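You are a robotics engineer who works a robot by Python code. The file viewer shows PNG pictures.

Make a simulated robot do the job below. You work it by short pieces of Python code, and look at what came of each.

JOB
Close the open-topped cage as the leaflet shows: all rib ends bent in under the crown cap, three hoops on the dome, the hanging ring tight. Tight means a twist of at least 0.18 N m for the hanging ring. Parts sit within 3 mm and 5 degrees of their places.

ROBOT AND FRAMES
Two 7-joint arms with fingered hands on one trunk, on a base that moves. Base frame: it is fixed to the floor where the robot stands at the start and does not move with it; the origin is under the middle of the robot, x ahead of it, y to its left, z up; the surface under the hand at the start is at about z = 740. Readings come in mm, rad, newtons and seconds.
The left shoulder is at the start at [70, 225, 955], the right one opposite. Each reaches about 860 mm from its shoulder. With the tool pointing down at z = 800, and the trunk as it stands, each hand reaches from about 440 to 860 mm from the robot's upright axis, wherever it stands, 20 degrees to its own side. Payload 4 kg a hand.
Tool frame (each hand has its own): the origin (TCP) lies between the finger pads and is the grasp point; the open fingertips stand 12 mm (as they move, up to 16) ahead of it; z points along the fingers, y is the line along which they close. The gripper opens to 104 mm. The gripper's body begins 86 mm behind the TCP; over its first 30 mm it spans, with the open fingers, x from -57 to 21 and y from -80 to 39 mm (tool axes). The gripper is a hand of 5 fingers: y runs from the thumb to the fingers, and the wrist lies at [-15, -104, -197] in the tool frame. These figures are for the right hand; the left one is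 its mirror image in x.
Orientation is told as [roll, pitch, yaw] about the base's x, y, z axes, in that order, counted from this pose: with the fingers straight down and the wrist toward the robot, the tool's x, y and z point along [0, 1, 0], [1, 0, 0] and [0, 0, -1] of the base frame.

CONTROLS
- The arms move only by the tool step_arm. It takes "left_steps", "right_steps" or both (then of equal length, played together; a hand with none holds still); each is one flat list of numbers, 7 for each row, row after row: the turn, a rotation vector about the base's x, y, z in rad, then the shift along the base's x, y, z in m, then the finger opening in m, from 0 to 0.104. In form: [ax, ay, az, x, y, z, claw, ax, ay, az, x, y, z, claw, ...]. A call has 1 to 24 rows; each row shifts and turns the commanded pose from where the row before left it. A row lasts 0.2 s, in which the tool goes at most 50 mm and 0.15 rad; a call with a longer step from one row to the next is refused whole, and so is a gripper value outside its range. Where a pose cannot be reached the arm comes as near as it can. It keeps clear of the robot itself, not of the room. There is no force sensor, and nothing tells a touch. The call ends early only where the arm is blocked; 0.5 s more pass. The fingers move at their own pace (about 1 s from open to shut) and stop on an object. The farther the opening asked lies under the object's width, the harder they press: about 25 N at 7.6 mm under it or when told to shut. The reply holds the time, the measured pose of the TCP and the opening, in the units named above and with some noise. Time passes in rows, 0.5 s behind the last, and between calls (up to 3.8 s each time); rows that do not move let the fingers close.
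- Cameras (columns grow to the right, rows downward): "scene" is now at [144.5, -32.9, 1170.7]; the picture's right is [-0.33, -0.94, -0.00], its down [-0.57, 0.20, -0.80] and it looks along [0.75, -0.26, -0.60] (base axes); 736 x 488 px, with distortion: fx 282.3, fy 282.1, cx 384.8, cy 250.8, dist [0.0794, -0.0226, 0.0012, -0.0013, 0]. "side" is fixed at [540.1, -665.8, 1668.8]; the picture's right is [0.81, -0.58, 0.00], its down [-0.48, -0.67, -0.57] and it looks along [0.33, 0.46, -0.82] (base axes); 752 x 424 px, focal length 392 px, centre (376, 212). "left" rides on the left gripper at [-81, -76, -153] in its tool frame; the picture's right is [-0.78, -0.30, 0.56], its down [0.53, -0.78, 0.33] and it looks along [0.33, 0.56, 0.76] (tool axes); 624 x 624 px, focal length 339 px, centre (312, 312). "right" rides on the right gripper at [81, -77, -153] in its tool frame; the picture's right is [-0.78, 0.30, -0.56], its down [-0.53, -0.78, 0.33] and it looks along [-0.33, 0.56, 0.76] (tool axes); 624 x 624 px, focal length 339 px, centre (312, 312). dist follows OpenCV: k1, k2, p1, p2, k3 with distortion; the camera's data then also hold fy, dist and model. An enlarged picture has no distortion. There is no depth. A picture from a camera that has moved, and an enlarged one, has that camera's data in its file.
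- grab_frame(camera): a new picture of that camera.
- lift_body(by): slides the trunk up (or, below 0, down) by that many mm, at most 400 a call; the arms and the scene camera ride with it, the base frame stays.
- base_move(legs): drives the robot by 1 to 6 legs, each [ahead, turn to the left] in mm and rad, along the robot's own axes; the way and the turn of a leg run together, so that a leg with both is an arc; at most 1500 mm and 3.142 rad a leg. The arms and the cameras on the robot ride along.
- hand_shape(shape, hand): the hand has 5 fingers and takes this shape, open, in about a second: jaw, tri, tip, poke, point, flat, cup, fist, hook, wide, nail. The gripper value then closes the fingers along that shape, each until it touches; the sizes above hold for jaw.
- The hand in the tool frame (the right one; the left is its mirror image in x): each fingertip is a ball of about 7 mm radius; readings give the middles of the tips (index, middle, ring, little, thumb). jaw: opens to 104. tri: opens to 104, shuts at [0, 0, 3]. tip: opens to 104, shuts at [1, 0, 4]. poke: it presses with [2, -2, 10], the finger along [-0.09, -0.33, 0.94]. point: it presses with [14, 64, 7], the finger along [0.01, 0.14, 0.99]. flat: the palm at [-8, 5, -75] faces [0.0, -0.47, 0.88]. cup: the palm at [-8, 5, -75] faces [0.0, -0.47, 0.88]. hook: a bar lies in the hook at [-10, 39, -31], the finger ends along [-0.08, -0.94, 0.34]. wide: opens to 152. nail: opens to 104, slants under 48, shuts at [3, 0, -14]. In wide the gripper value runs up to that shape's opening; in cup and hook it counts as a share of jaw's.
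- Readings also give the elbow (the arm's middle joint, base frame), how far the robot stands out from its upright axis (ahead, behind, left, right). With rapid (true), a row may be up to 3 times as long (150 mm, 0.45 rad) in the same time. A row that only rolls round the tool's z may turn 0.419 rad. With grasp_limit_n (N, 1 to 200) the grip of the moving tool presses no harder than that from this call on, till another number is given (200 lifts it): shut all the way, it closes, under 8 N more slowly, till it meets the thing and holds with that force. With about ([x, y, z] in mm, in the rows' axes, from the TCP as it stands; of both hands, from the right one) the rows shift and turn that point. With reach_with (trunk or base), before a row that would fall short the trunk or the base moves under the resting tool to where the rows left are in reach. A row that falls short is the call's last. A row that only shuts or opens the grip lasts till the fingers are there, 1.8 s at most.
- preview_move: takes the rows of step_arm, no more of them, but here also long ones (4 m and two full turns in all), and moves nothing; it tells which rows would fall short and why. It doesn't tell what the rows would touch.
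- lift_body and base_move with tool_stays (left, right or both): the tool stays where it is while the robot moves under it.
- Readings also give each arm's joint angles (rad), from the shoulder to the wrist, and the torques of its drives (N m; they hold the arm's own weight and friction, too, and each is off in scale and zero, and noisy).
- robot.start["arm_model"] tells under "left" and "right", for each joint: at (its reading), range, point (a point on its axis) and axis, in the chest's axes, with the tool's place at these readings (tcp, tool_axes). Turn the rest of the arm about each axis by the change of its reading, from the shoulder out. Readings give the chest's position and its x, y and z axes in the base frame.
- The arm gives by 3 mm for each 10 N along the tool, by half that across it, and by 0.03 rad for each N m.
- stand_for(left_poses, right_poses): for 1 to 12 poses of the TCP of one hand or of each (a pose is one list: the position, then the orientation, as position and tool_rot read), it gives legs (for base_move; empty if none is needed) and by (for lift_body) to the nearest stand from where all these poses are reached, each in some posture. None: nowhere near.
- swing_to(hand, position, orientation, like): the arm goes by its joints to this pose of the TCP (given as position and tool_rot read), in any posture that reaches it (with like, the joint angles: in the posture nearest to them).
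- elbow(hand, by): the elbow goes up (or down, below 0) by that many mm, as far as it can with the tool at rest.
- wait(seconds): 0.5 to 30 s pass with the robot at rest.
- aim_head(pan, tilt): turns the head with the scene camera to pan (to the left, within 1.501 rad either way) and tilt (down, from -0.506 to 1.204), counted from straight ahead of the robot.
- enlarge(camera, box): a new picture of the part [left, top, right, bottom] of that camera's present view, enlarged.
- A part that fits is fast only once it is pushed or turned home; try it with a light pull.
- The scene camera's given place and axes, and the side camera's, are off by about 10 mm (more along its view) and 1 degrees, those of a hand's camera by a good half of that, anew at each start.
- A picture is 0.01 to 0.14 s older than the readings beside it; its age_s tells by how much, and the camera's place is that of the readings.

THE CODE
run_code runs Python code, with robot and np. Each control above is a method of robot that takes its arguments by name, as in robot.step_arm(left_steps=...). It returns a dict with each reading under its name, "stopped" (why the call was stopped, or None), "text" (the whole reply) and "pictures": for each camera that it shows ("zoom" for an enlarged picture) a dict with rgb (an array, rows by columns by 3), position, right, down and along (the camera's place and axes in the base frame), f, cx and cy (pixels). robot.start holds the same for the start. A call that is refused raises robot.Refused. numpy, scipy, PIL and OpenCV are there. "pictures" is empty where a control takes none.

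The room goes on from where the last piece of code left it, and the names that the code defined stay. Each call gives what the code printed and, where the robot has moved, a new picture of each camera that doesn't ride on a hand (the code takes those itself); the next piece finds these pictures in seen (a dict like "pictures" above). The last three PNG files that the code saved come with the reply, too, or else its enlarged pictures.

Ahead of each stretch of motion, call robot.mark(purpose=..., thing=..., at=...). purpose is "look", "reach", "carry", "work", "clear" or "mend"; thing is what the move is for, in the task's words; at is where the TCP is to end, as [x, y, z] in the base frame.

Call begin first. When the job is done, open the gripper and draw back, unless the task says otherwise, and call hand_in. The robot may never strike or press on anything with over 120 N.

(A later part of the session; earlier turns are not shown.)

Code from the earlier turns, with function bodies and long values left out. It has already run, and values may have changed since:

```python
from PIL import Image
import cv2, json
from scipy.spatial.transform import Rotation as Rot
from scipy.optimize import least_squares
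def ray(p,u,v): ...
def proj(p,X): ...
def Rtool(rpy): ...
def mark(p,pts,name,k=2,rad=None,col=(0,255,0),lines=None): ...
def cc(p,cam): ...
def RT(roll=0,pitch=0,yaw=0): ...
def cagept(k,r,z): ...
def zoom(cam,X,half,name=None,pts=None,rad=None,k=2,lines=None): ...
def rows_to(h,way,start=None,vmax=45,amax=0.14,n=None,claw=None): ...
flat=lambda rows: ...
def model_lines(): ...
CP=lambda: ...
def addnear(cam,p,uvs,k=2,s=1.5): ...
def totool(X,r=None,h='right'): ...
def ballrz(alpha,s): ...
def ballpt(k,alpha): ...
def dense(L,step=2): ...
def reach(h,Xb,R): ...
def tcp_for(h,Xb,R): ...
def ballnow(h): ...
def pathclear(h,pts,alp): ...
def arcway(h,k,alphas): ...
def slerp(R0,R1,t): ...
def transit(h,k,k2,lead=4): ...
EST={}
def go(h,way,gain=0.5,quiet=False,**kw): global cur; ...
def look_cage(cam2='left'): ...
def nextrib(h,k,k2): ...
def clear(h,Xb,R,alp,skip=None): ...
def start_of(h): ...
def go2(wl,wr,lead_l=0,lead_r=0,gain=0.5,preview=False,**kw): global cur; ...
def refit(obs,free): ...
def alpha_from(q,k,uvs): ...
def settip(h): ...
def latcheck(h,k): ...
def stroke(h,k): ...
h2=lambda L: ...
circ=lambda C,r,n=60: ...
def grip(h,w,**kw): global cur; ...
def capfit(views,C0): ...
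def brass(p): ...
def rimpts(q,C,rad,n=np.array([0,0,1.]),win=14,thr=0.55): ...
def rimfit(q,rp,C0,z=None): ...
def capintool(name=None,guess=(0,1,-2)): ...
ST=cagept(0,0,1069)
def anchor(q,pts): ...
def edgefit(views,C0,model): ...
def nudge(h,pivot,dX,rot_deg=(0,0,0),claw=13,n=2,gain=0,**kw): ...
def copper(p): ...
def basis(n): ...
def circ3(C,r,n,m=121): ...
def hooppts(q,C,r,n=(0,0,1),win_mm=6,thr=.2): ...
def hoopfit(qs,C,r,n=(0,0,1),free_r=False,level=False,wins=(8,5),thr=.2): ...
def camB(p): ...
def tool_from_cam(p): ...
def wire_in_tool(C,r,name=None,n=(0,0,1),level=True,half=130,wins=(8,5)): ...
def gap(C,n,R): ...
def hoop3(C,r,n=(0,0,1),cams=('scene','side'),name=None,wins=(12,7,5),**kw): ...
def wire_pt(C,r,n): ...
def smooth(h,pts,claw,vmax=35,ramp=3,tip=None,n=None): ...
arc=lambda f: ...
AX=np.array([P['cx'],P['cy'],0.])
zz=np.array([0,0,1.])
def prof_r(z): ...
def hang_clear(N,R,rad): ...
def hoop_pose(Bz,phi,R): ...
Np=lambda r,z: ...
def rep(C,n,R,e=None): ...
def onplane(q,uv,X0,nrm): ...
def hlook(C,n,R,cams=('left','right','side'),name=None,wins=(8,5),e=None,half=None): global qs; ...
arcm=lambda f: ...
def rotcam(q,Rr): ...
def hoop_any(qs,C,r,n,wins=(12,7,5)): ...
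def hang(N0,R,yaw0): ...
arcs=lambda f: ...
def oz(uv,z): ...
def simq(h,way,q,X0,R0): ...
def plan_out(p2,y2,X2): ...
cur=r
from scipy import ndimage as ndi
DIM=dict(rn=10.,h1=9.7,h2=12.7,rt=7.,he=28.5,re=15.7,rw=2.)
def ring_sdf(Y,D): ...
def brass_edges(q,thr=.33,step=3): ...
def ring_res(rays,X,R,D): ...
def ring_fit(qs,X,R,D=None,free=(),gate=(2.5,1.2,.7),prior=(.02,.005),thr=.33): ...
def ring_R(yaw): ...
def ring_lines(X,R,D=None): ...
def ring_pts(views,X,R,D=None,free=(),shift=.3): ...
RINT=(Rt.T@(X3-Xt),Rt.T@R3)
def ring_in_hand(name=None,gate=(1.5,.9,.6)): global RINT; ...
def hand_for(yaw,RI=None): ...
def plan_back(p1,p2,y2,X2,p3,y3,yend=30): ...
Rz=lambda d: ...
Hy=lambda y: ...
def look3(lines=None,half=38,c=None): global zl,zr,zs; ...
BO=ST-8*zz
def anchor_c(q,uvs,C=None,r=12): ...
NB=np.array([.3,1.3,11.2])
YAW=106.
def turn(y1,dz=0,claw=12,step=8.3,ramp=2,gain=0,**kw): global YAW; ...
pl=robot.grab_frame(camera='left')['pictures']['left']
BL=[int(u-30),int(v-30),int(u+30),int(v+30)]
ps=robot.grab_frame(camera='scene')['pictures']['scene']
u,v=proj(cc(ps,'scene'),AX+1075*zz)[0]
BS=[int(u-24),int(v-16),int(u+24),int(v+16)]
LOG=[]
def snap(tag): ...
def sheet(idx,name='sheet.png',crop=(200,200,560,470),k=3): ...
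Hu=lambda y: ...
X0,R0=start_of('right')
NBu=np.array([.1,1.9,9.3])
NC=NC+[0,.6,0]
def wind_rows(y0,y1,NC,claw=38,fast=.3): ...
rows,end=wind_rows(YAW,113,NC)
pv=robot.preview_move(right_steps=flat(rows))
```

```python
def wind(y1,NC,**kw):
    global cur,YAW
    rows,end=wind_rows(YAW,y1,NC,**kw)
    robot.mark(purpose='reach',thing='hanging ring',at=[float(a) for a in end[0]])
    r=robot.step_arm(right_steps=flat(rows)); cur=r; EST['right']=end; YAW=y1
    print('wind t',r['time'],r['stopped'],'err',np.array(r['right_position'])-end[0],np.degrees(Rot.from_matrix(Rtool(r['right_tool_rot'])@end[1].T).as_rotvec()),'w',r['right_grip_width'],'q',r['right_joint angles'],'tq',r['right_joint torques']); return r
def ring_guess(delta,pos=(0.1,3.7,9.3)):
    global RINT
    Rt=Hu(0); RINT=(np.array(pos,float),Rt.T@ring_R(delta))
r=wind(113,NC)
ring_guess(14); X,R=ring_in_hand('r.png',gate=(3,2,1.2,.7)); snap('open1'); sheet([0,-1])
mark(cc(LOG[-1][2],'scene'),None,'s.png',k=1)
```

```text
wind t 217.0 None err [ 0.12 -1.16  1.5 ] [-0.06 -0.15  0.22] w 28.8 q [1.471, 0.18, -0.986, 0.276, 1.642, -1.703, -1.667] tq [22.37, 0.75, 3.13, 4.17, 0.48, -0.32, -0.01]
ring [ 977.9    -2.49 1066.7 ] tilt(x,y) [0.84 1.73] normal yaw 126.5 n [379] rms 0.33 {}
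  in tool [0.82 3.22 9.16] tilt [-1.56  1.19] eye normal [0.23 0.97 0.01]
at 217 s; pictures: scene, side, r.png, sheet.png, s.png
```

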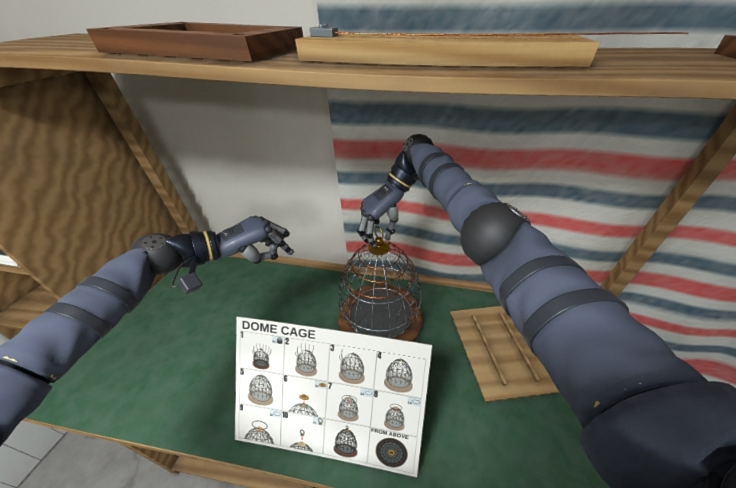

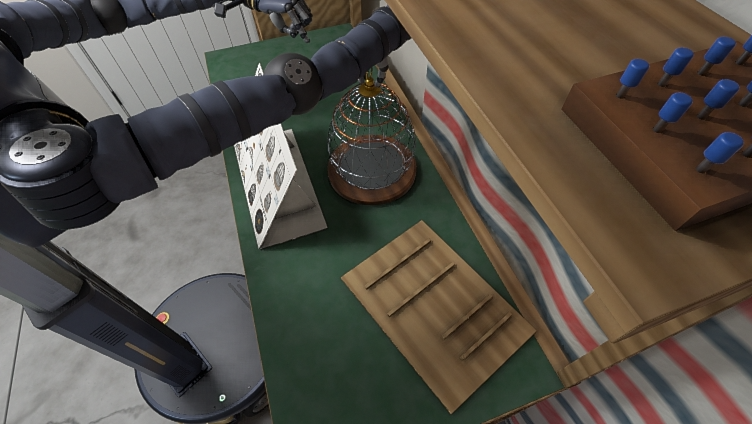

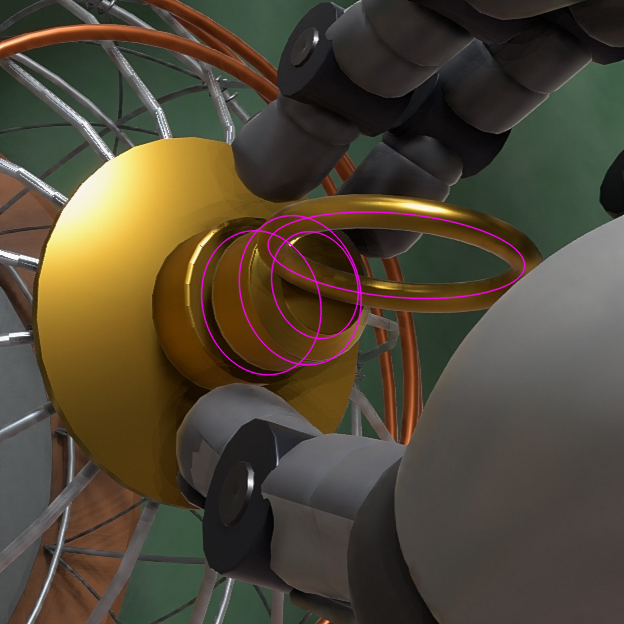

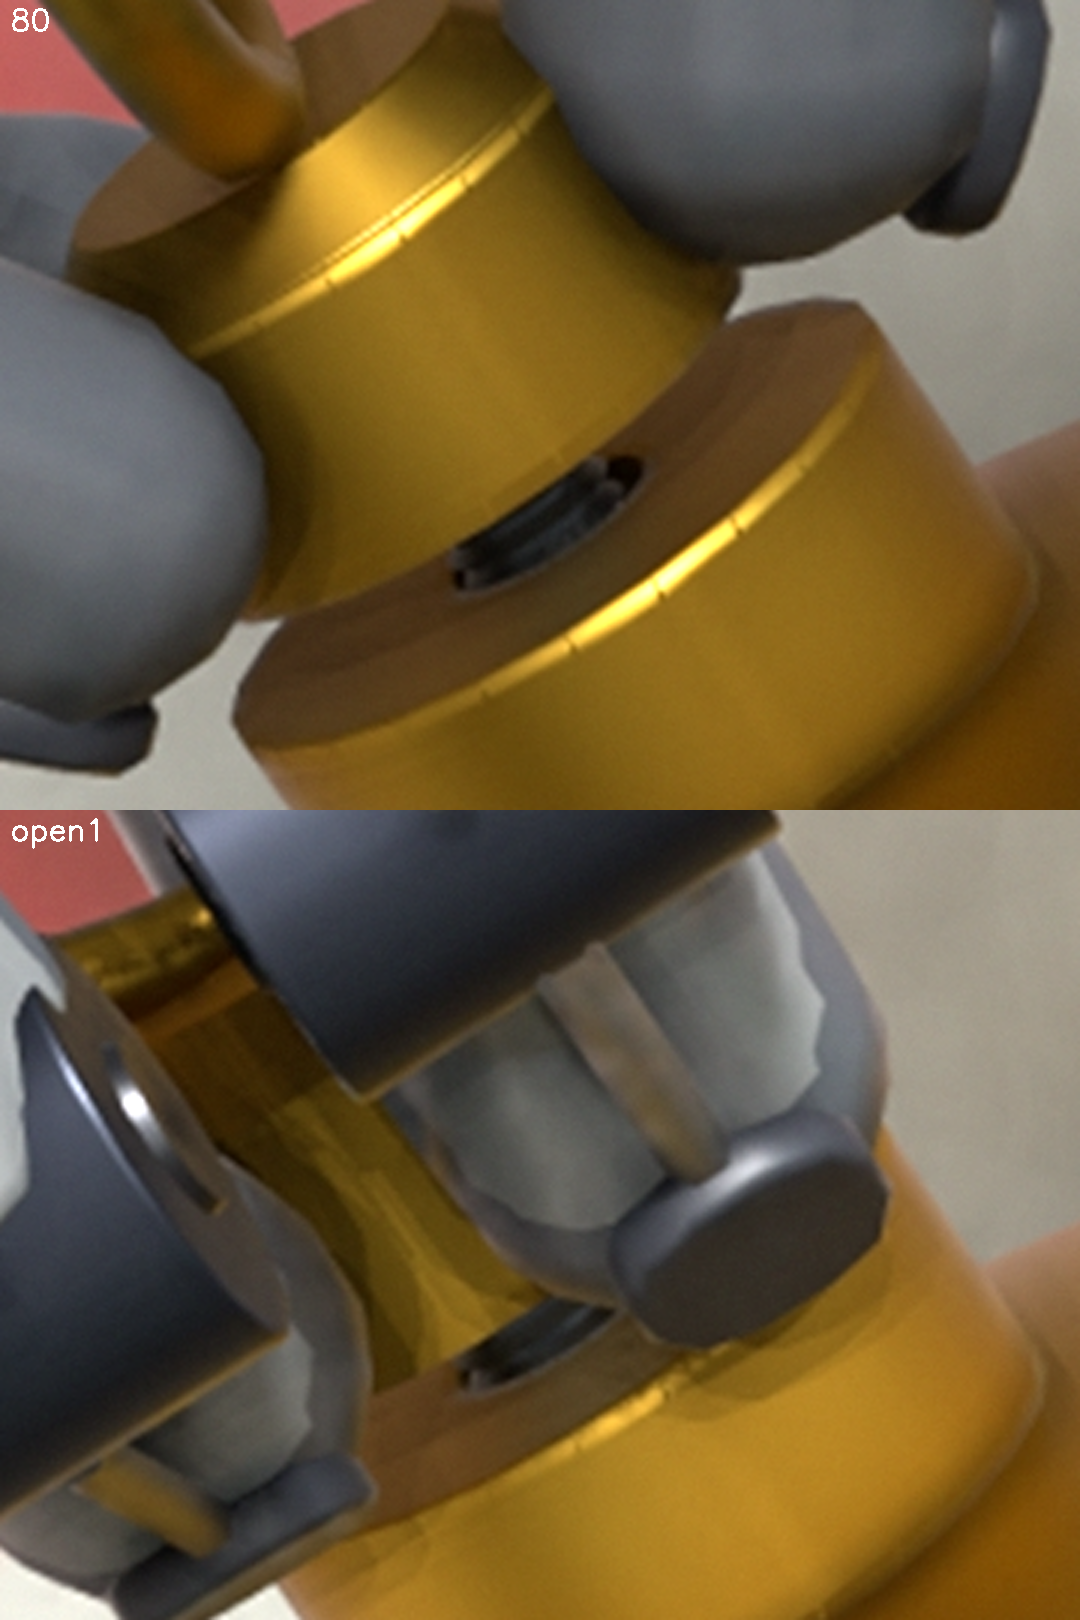

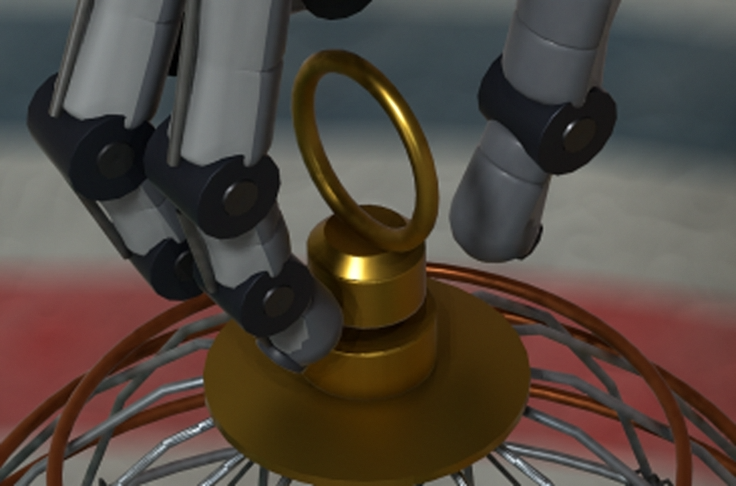

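```python
NB=NBu
def stroke(y1,dz=-.5,claw=12,lim=10,dxy=(0,0)):
    global cur,YAW
    X0,R0=start_of('right'); N=X0+R0@NB; d=y1-YAW; n=int(np.ceil(abs(d)/8.5))+1
    w=np.minimum(1,np.minimum(np.arange(1,n+1),np.arange(n,0,-1))/2); u=np.cumsum(w)/w.sum()
    way=[(N+np.r_[dxy,dz]*t-Rz(d*t)@R0@NB,Rz(d*t)@R0,claw,50) for t in u]
    rows=[[0,0,0,0,0,0,claw/1000]]+rows_to('right',way,start=(X0,R0),n=1); assert len(rows)<=24,len(rows)
    robot.mark(purpose='work',thing='hanging ring',at=[float(a) for a in way[-1][0]])
    r=robot.step_arm(right_steps=flat(rows),grasp_limit_n=lim); cur=r; EST['right']=way[-1][:2]; YAW=y1
    print('stroke t',r['time'],r['stopped'],'err',np.array(r['right_position'])-way[-1][0],np.degrees(Rot.from_matrix(Rtool(r['right_tool_rot'])@way[-1][1].T).as_rotvec()),'w',r['right_grip_width'],'tips',[r['right_fingertips'][i] for i in (0,1,4)],'\n   q',r['right_joint angles'],'tq',r['right_joint torques']); return r
r=stroke(-70); snap('347'); sheet([1,-1])
ring_guess(17); X,R=ring_in_hand('r.png',gate=(3,2,1.2,.7)); mark(cc(LOG[-1][2],'scene'),None,'s.png',k=1)
```

```text
stroke t 223.1 None err [-0.1  -0.32  1.3 ] [-0.16 -0.06 -0.02] w 15.9 tips [[8.8, 14.2, 3.9], [-9.5, 12.6, 2.7], [-0.4, -15.0, 2.2]] 
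   q [1.426, 0.148, -1.312, 0.906, 0.724, -1.986, 1.995] tq [20.14, 1.4, 5.26, 1.64, -1.05, -0.82, 0.0]
ring [ 977.61   -6.25 1061.32] tilt(x,y) [-1.53 -3.18] normal yaw -45.9 n [345] rms 0.31 {}
  in tool [-0.57  3.5  14.21] tilt [-2.54  2.75] eye normal [0.41 0.91 0.03]
at 223 s; pictures: scene, side, sheet.png, r.png, s.png
```

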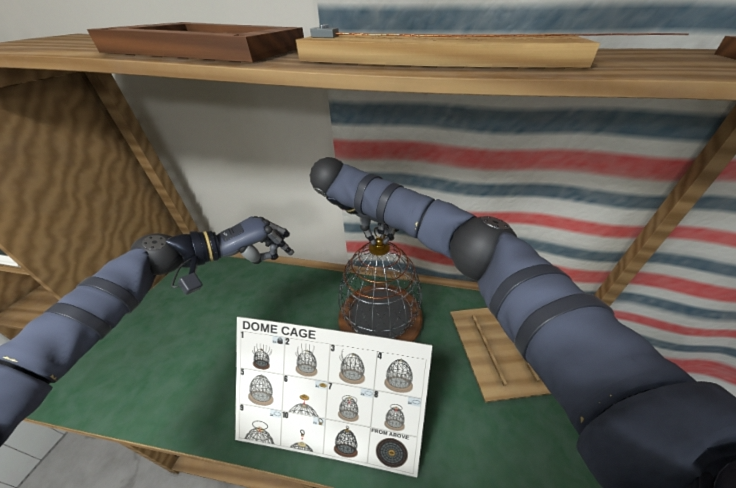

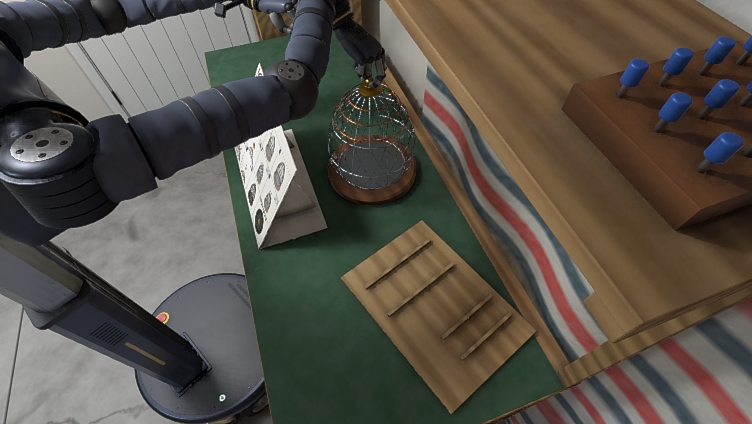

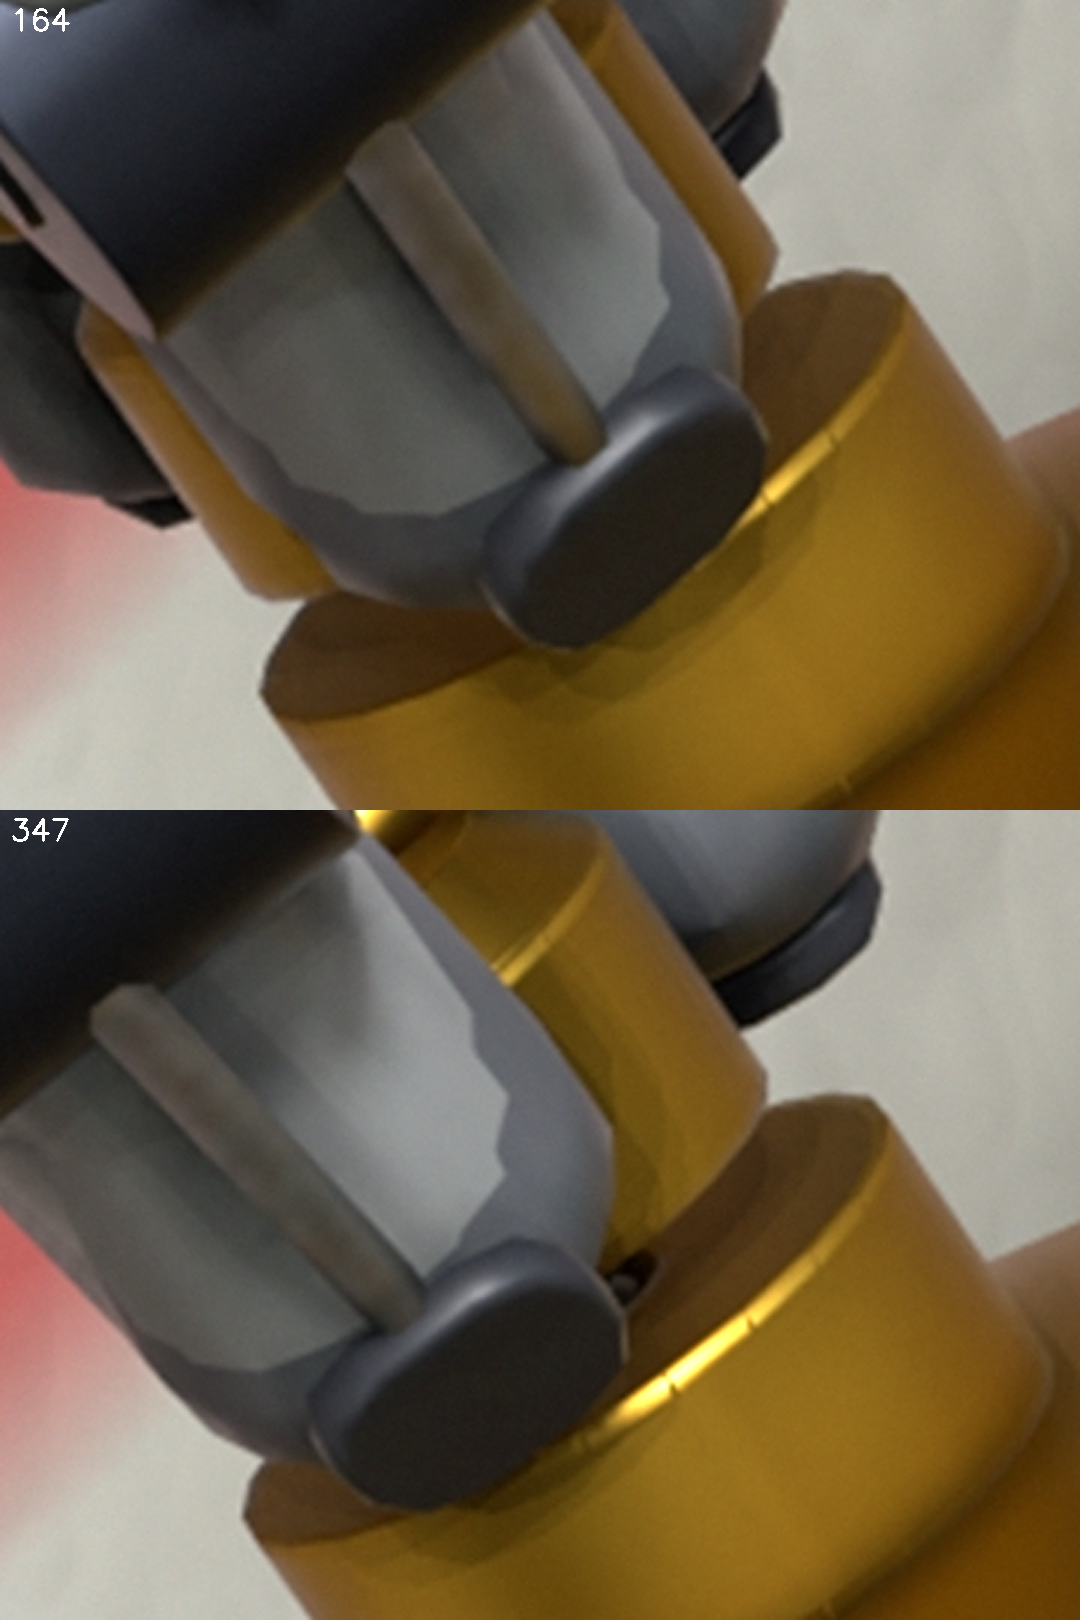

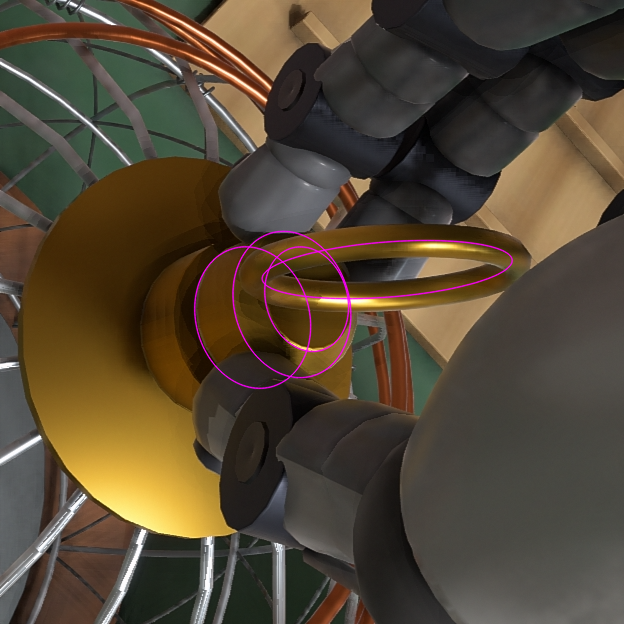

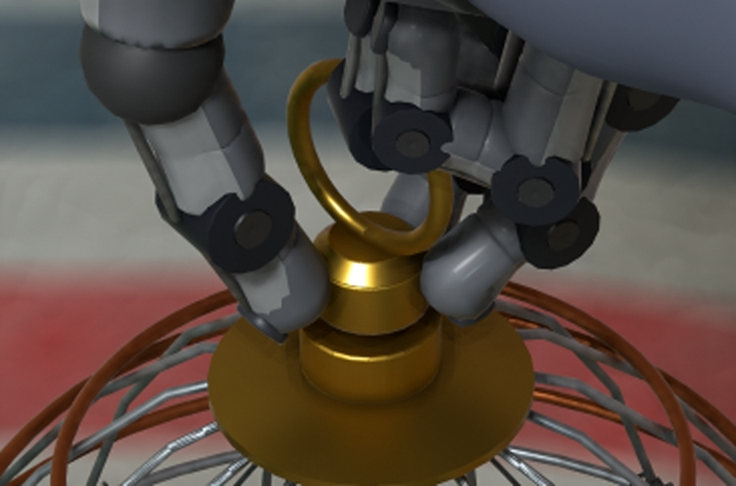

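```python
def eye_angle(name=None,guess=None):
    z=zoom('right',np.array(cur['right_position'])+Rtool(cur['right_tool_rot'])@[0,0,-5],40); Xt,Rt=tool_from_cam(z); q=cc(z,'right')
    uv,_=brass_edges(q); d=np.array([ray(q,*u)[1] for u in uv]); o=np.array(q['position'],float); t=np.linspace(0,2*np.pi,120,endpoint=False)
    def pose(x): return Xt+Rt@[x[0],x[1],x[2]],Rt@Hu(0).T@ring_R(x[3])
    def res(x):
        X,R=pose(x); Cc=X+R[:,2]*DIM['he']+DIM['re']*(np.cos(t)[:,None]*R[:,0]+np.sin(t)[:,None]*R[:,2])-o
        return np.sqrt(np.maximum((Cc**2).sum(1)[None]-(d@Cc.T)**2,0)).min(1)-DIM['rw']
    best=None
    for a in np.arange(-60,120,6.):
        for x0 in [(0,3.7,9.5),(0,2.5,9.5)]:
            c=np.exp(-(res([*x0,a])/.6)**2).sum()
            if best is None or c>best[0]: best=(c,[*x0,a])
    x=np.array(best[1])
    for g in (1.2,.7):
        k=np.abs(res(x))<g; x=least_squares(lambda x:np.r_[res(x)[k],(x[2]-9.5)*.5],x,loss='soft_l1',f_scale=.15).x
    print('   nut in tool',x[:3].round(1),'eye',round(x[3],1),'n',int(k.sum()))
    if name: mark(q,None,name,k=1,lines=ring_lines(*pose(x)))
    return x
x=eye_angle('r0.png'); TOT=347
for i in range(3):
    NC=NC-.45*zz; r=wind(113,NC)
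    if r['stopped']: break
    xa=eye_angle()
    if np.hypot(xa[0]-.1,xa[1]-3.7)>1.6: print('off centre'); break
    r=stroke(-70,lim=16); xb=eye_angle('r.png'); TOT+=183; snap(str(TOT))
    if r['stopped'] or abs(xb[3]-xa[3])>13: print('slip'); break
sheet([3,-1])
```

```text
nut in tool [1.3 2.2 9.5] eye 23.7 n 350
wind t 227.9 None err [ 0.12  1.44 -0.45] [ 0.28 -0.07 -0.13] w 29.6 q [1.48, 0.197, -1.133, 0.295, 1.791, -1.674, -1.656] tq [22.0, 1.32, 3.25, 3.49, 0.44, -0.2, 0.09]
   nut in tool [0.1 3.  9. ] eye 21.0 n 324
stroke t 234.0 None err [ 0.6  -0.92  0.25] [-0.17  0.12  0.04] w 14.3 tips [[9.4, 12.1, 3.8], [-10.1, 12.0, 3.5], [0.2, -14.6, 2.1]] 
   q [1.44, 0.152, -1.347, 0.904, 0.764, -1.974, 2.005] tq [21.39, 0.04, 5.47, 2.39, -0.8, -0.76, -0.03]
   nut in tool [1.2 1.1 9.8] eye 41.9 n 255
slip
at 234 s; pictures: scene, side, r0.png, r.png, sheet.png
```

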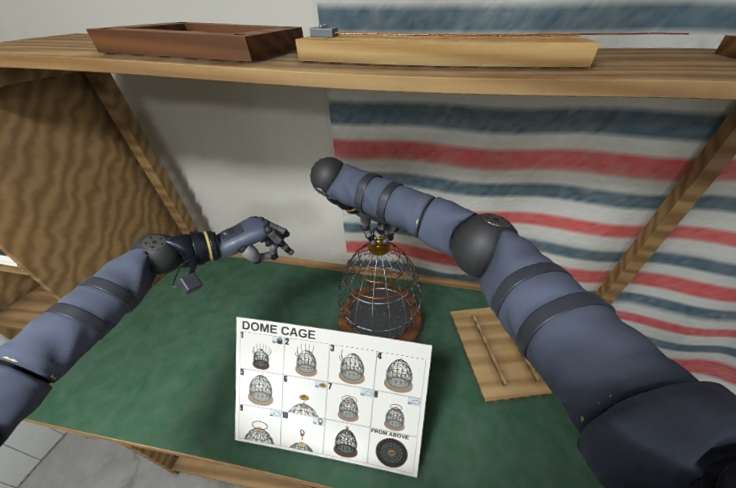

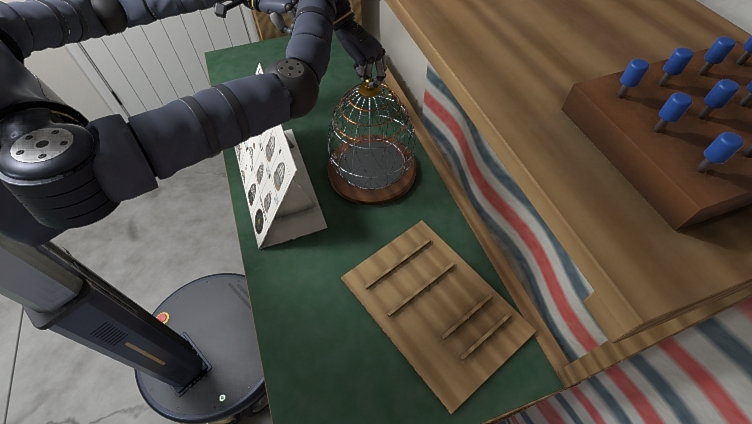

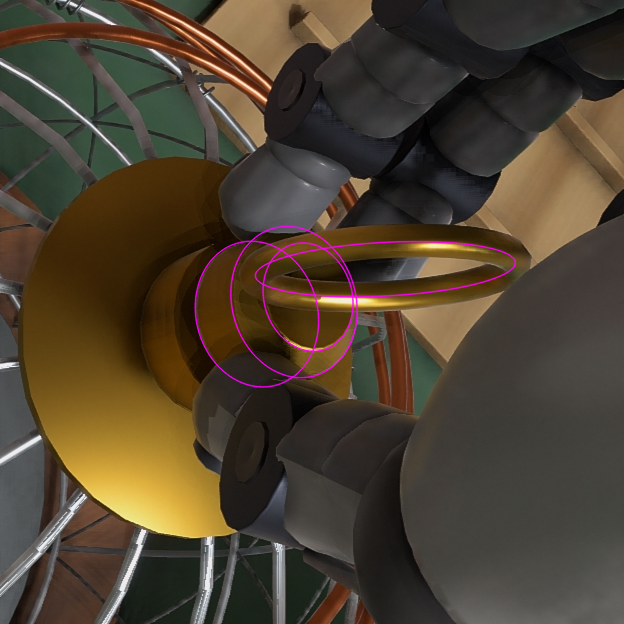

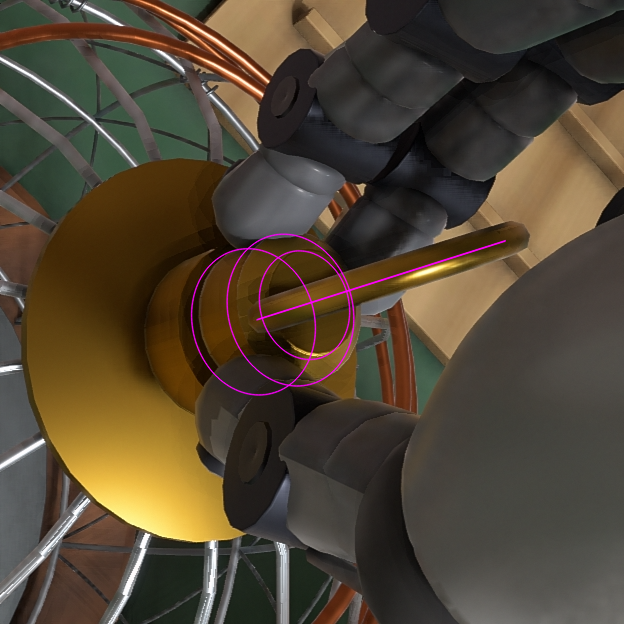

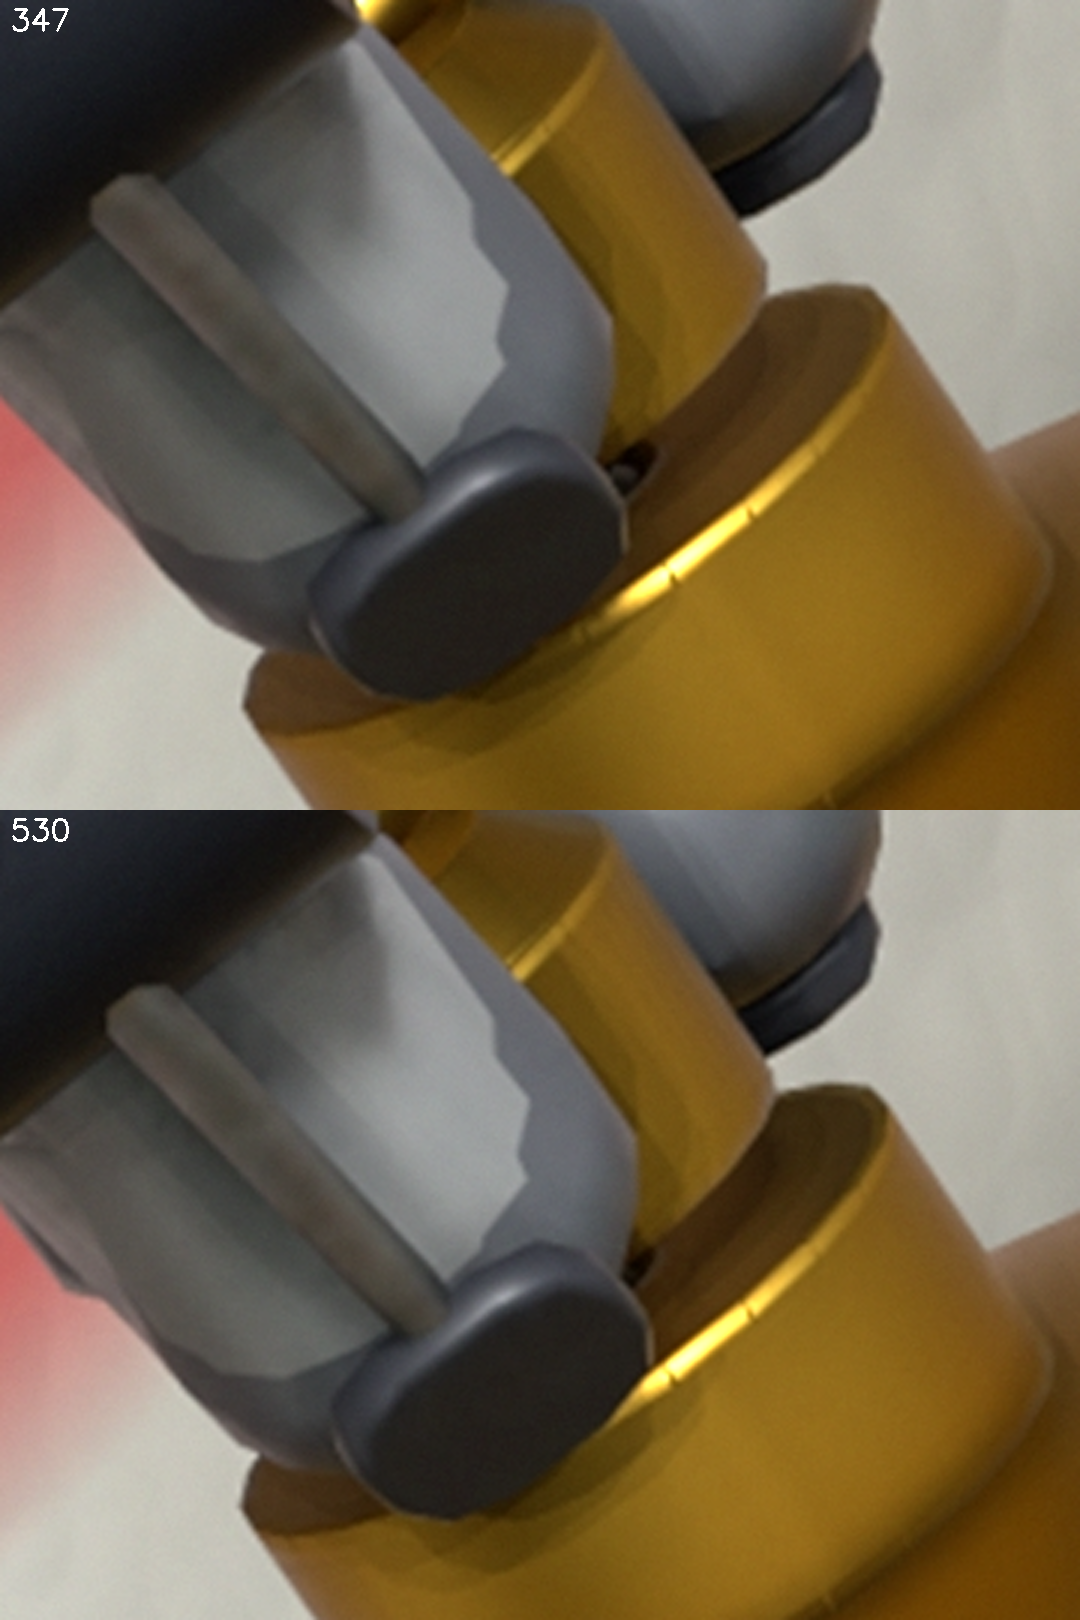

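```python
zoom('scene',AX+1088*zz,32,'s.png',k=2); zoom('side',AX+1088*zz,40,'d.png',k=2)
z=zoom('left',AX+1000*zz,125); q=cc(z,'left')
q,_,_=anchor(q,[(BO,proj(anchor_c(q,[]),BO)[0])]) if False else (q,0,0)
mark(q,None,'l.png',k=2,lines=model_lines())
```

```text
at 234 s; pictures: s.png, d.png, l.png
```

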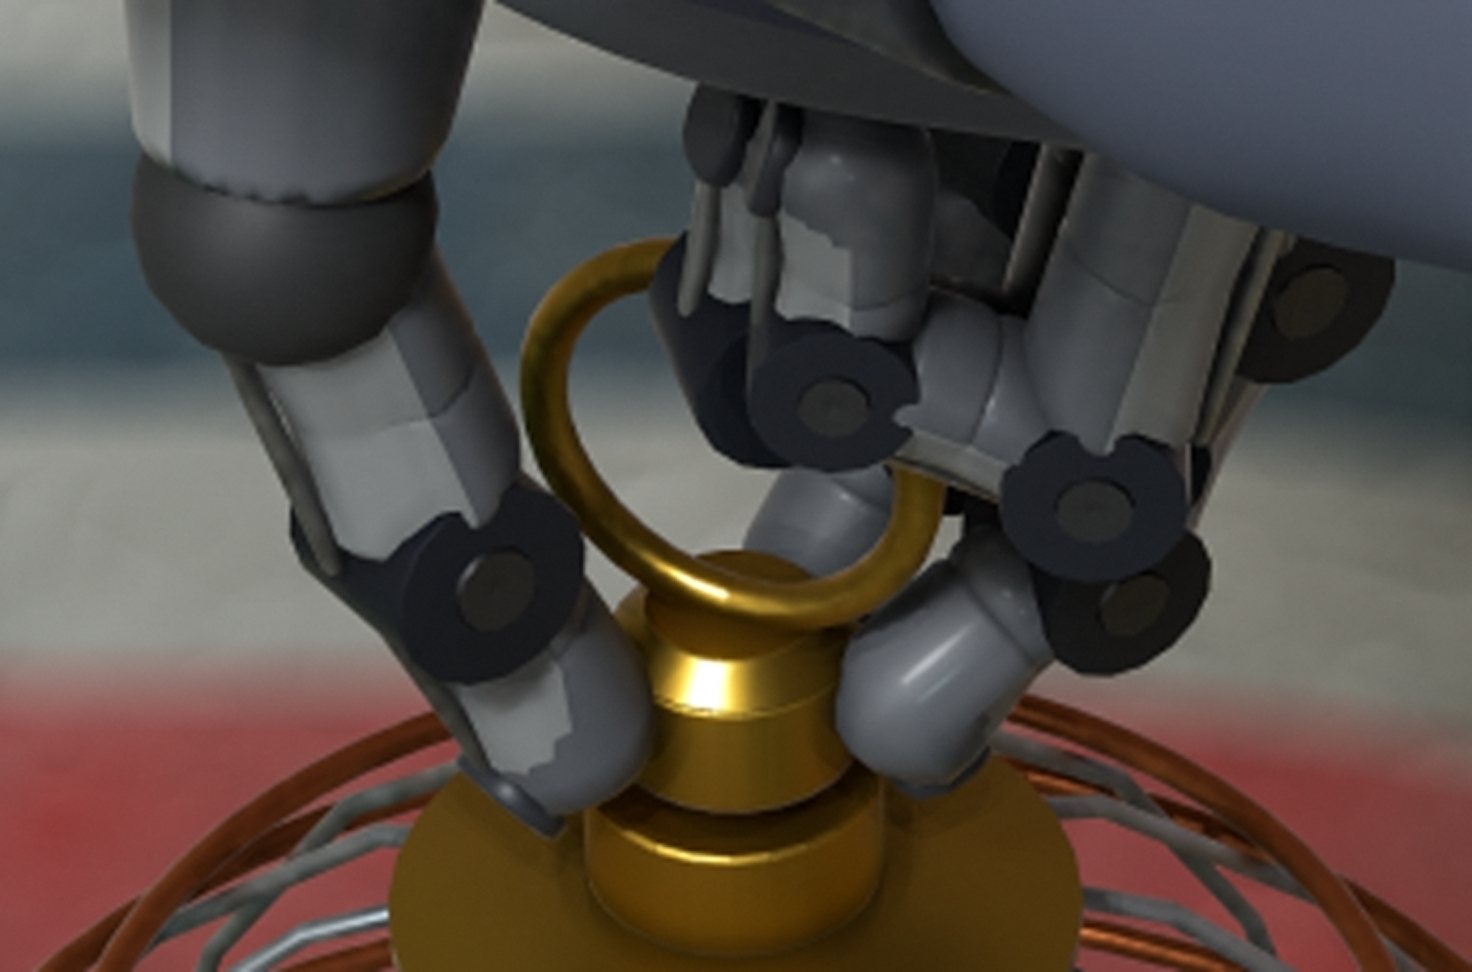

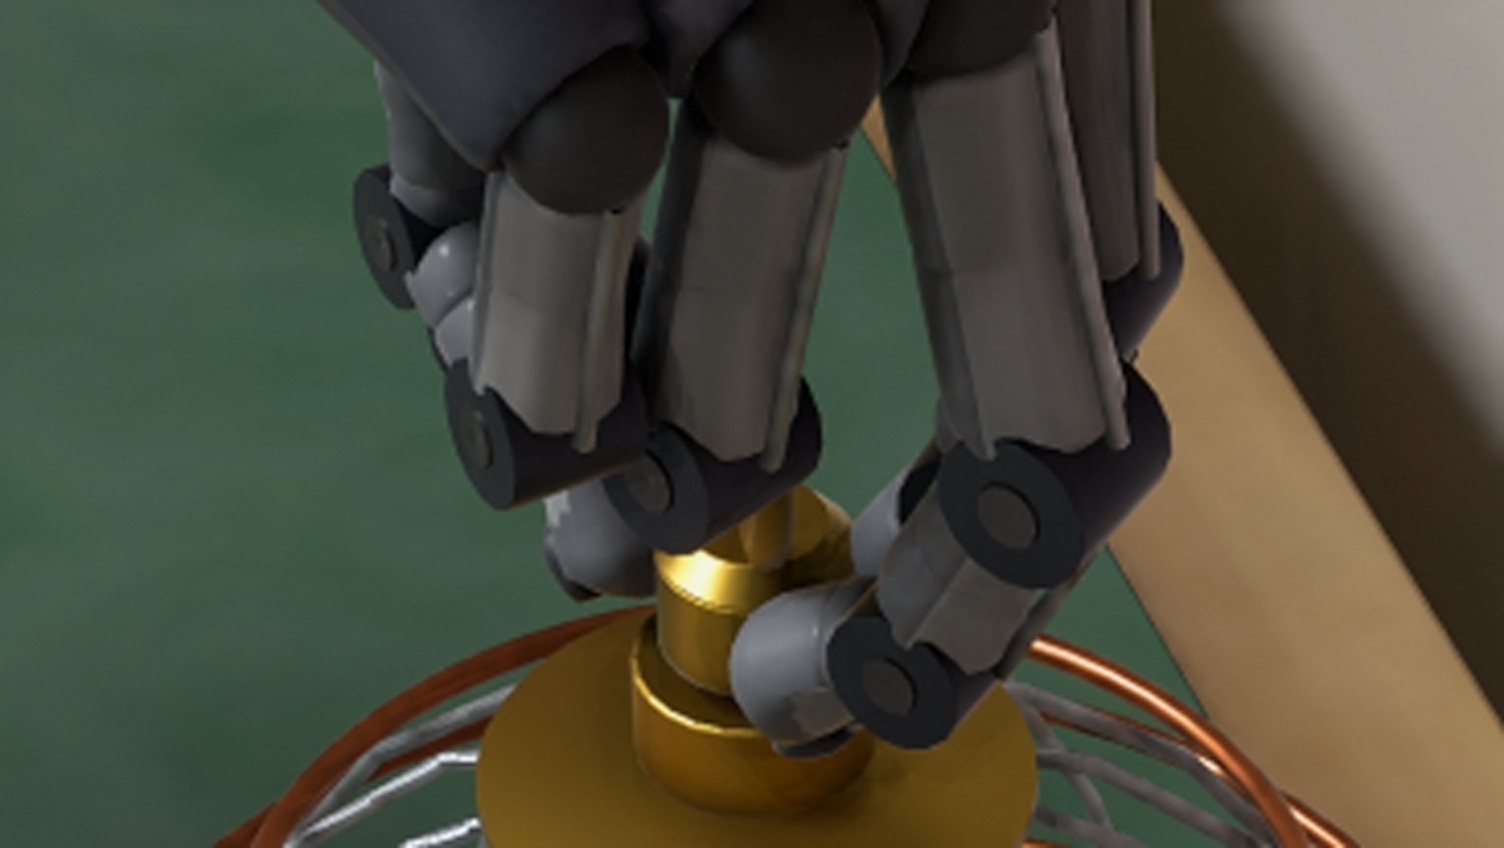

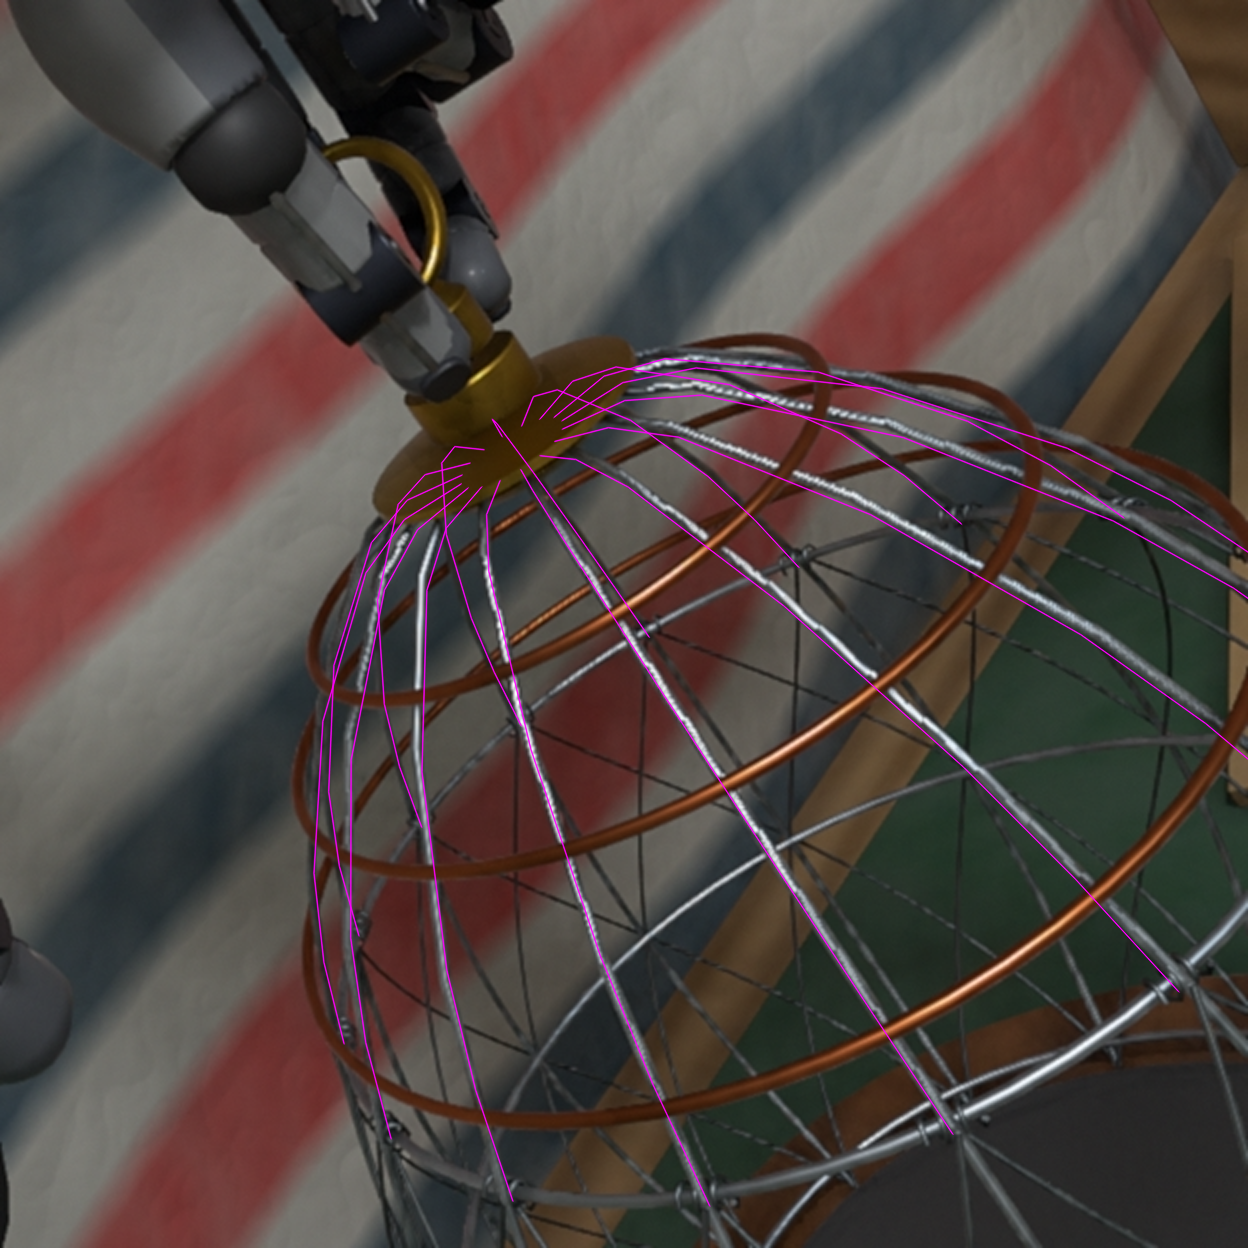

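```python
def strips(idx,name='st.png'):
    ims=[]
    for i in idx:
        im=LOG[i][2]['rgb'][240:400,335:410]; im=cv2.resize(np.clip(im*1.5,0,255).astype(np.uint8),None,fx=4,fy=4,interpolation=cv2.INTER_CUBIC); cv2.putText(im,LOG[i][0],(10,30),0,1,(255,255,255),2); ims.append(im)
    Image.fromarray(np.hstack(ims)).save(name)
strips(range(len(LOG)))
z=LOG[-1][2]; sc=z['f']/((ST-z['position'])@z['along']); el=np.arcsin(-(ST-z['position'])[2]/np.linalg.norm(ST-z['position'])); print(sc,np.degrees(el))
def gapm(i):
    im=LOG[i][2]['rgb'].astype(float)[...,0]; p=ndi.gaussian_filter1d(im[:,362:380].mean(1),1); b=335+p[335:370].argmax(); g=np.gradient(p); a=b-32+g[b-32:b-8].argmin()
    sub=lambda y,k:k+.5*(y[k-1]-y[k+1])/(y[k-1]-2*y[k]+y[k+1]); d=(sub(p,b)-sub(g,a))/sc
    return round(sub(p,b),1),round(sub(g,a),1),round((d-2*np.sin(el))/np.cos(el),2)
for i in range(len(LOG)): print(LOG[i][0],gapm(i))
```

```text
6.1750753313025335 38.142488024029696
80 (np.float64(357.0), np.float64(329.4), np.float64(4.11))
164 (np.float64(345.2), np.float64(318.8), np.float64(3.87))
open1 (np.float64(354.5), np.float64(328.1), np.float64(3.88))
347 (np.float64(358.7), np.float64(334.7), np.float64(3.38))
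530 (np.float64(357.7), np.float64(335.1), np.float64(3.07))
at 234 s; pictures: st.png
```

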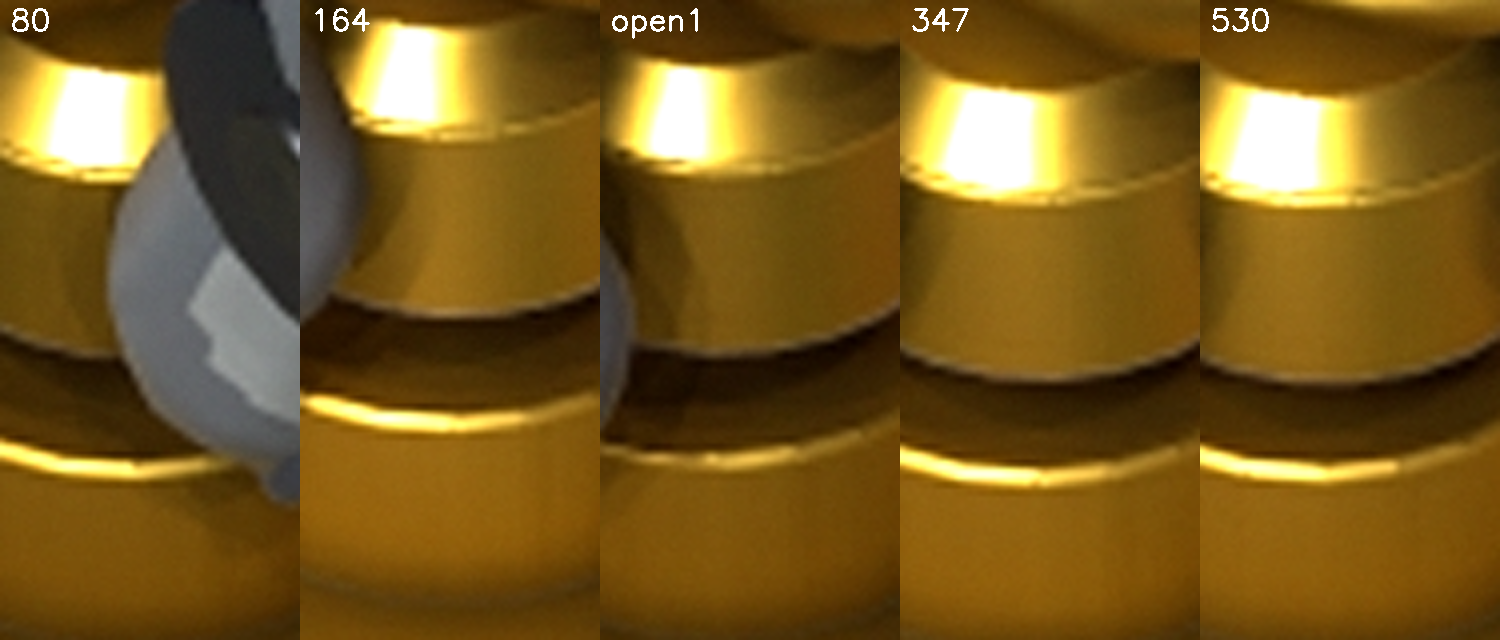

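```python
NBu=NBu+[-.35,.4,0]; NB=NBu; NC=NC+Hu(113)@np.array([-.55,.7,0])
def wind(y1,NC,close=None,lim=12,**kw):
    global cur,YAW
    rows,end=wind_rows(YAW,y1,NC,**kw)
    if close is not None: rows+=[[0,0,0,0,0,0,close/1000]]
    robot.mark(purpose='reach',thing='hanging ring',at=[float(a) for a in end[0]])
    r=robot.step_arm(right_steps=flat(rows),grasp_limit_n=lim); cur=r; EST['right']=end; YAW=y1
    print('wind t',r['time'],r['stopped'],'err',np.array(r['right_position'])-end[0],'w',r['right_grip_width'],'tips',[r['right_fingertips'][i] for i in (0,1,4)],'tq',r['right_joint torques']); return r
def twist(y1,dz=-.45,claw=12,step=8.2,**kw):
    robot.mark(purpose='work',thing='hanging ring',at=[float(a) for a in start_of('right')[0]])
    return turn(y1,dz=dz,claw=claw,step=step,**kw)
NC=NC-.45*zz; r=wind(113,NC,close=12,lim=12); xa=eye_angle('r0.png')
r=twist(-70); xb=eye_angle('r.png'); TOT+=183; snap(str(TOT)); print(gapm(-1)); sheet([-2,-1])
```

```text
wind t 240.5 None err [ 1.25 -1.11  0.5 ] w 14.4 tips [[9.1, 13.2, 4.5], [-9.7, 13.4, 4.2], [1.1, -13.4, 2.2]] tq [23.01, 1.16, 3.0, 2.68, 0.18, -0.37, 0.04]
   nut in tool [1.6 1.8 8.9] eye 39.8 n 304
right t 245.7 stop None rows 24 at [ 979.7   -0.5 1073.1] [ -0.1   0.1 -70.4] err [ 1.37  0.03 -0.45] [ 0.07  0.15 -0.42] w 14.7 elb [ 727. -145. 1258.]
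  tips [[7.6, 13.4, 4.0], [-8.8, 13.8, 3.8]] [0.1, -14.3, 2.3] q [1.463, 0.148, -1.395, 0.89, 0.817, -1.957, 2.023] tq [21.87, -0.1, 5.79, 2.54, -0.69, -0.72, 0.0]
   nut in tool [ 8.3 -3.3 -6.7] eye 54.7 n 241
(np.float64(357.6), np.float64(337.2), np.float64(2.64))
at 246 s; pictures: scene, side, r0.png, r.png, sheet.png
```

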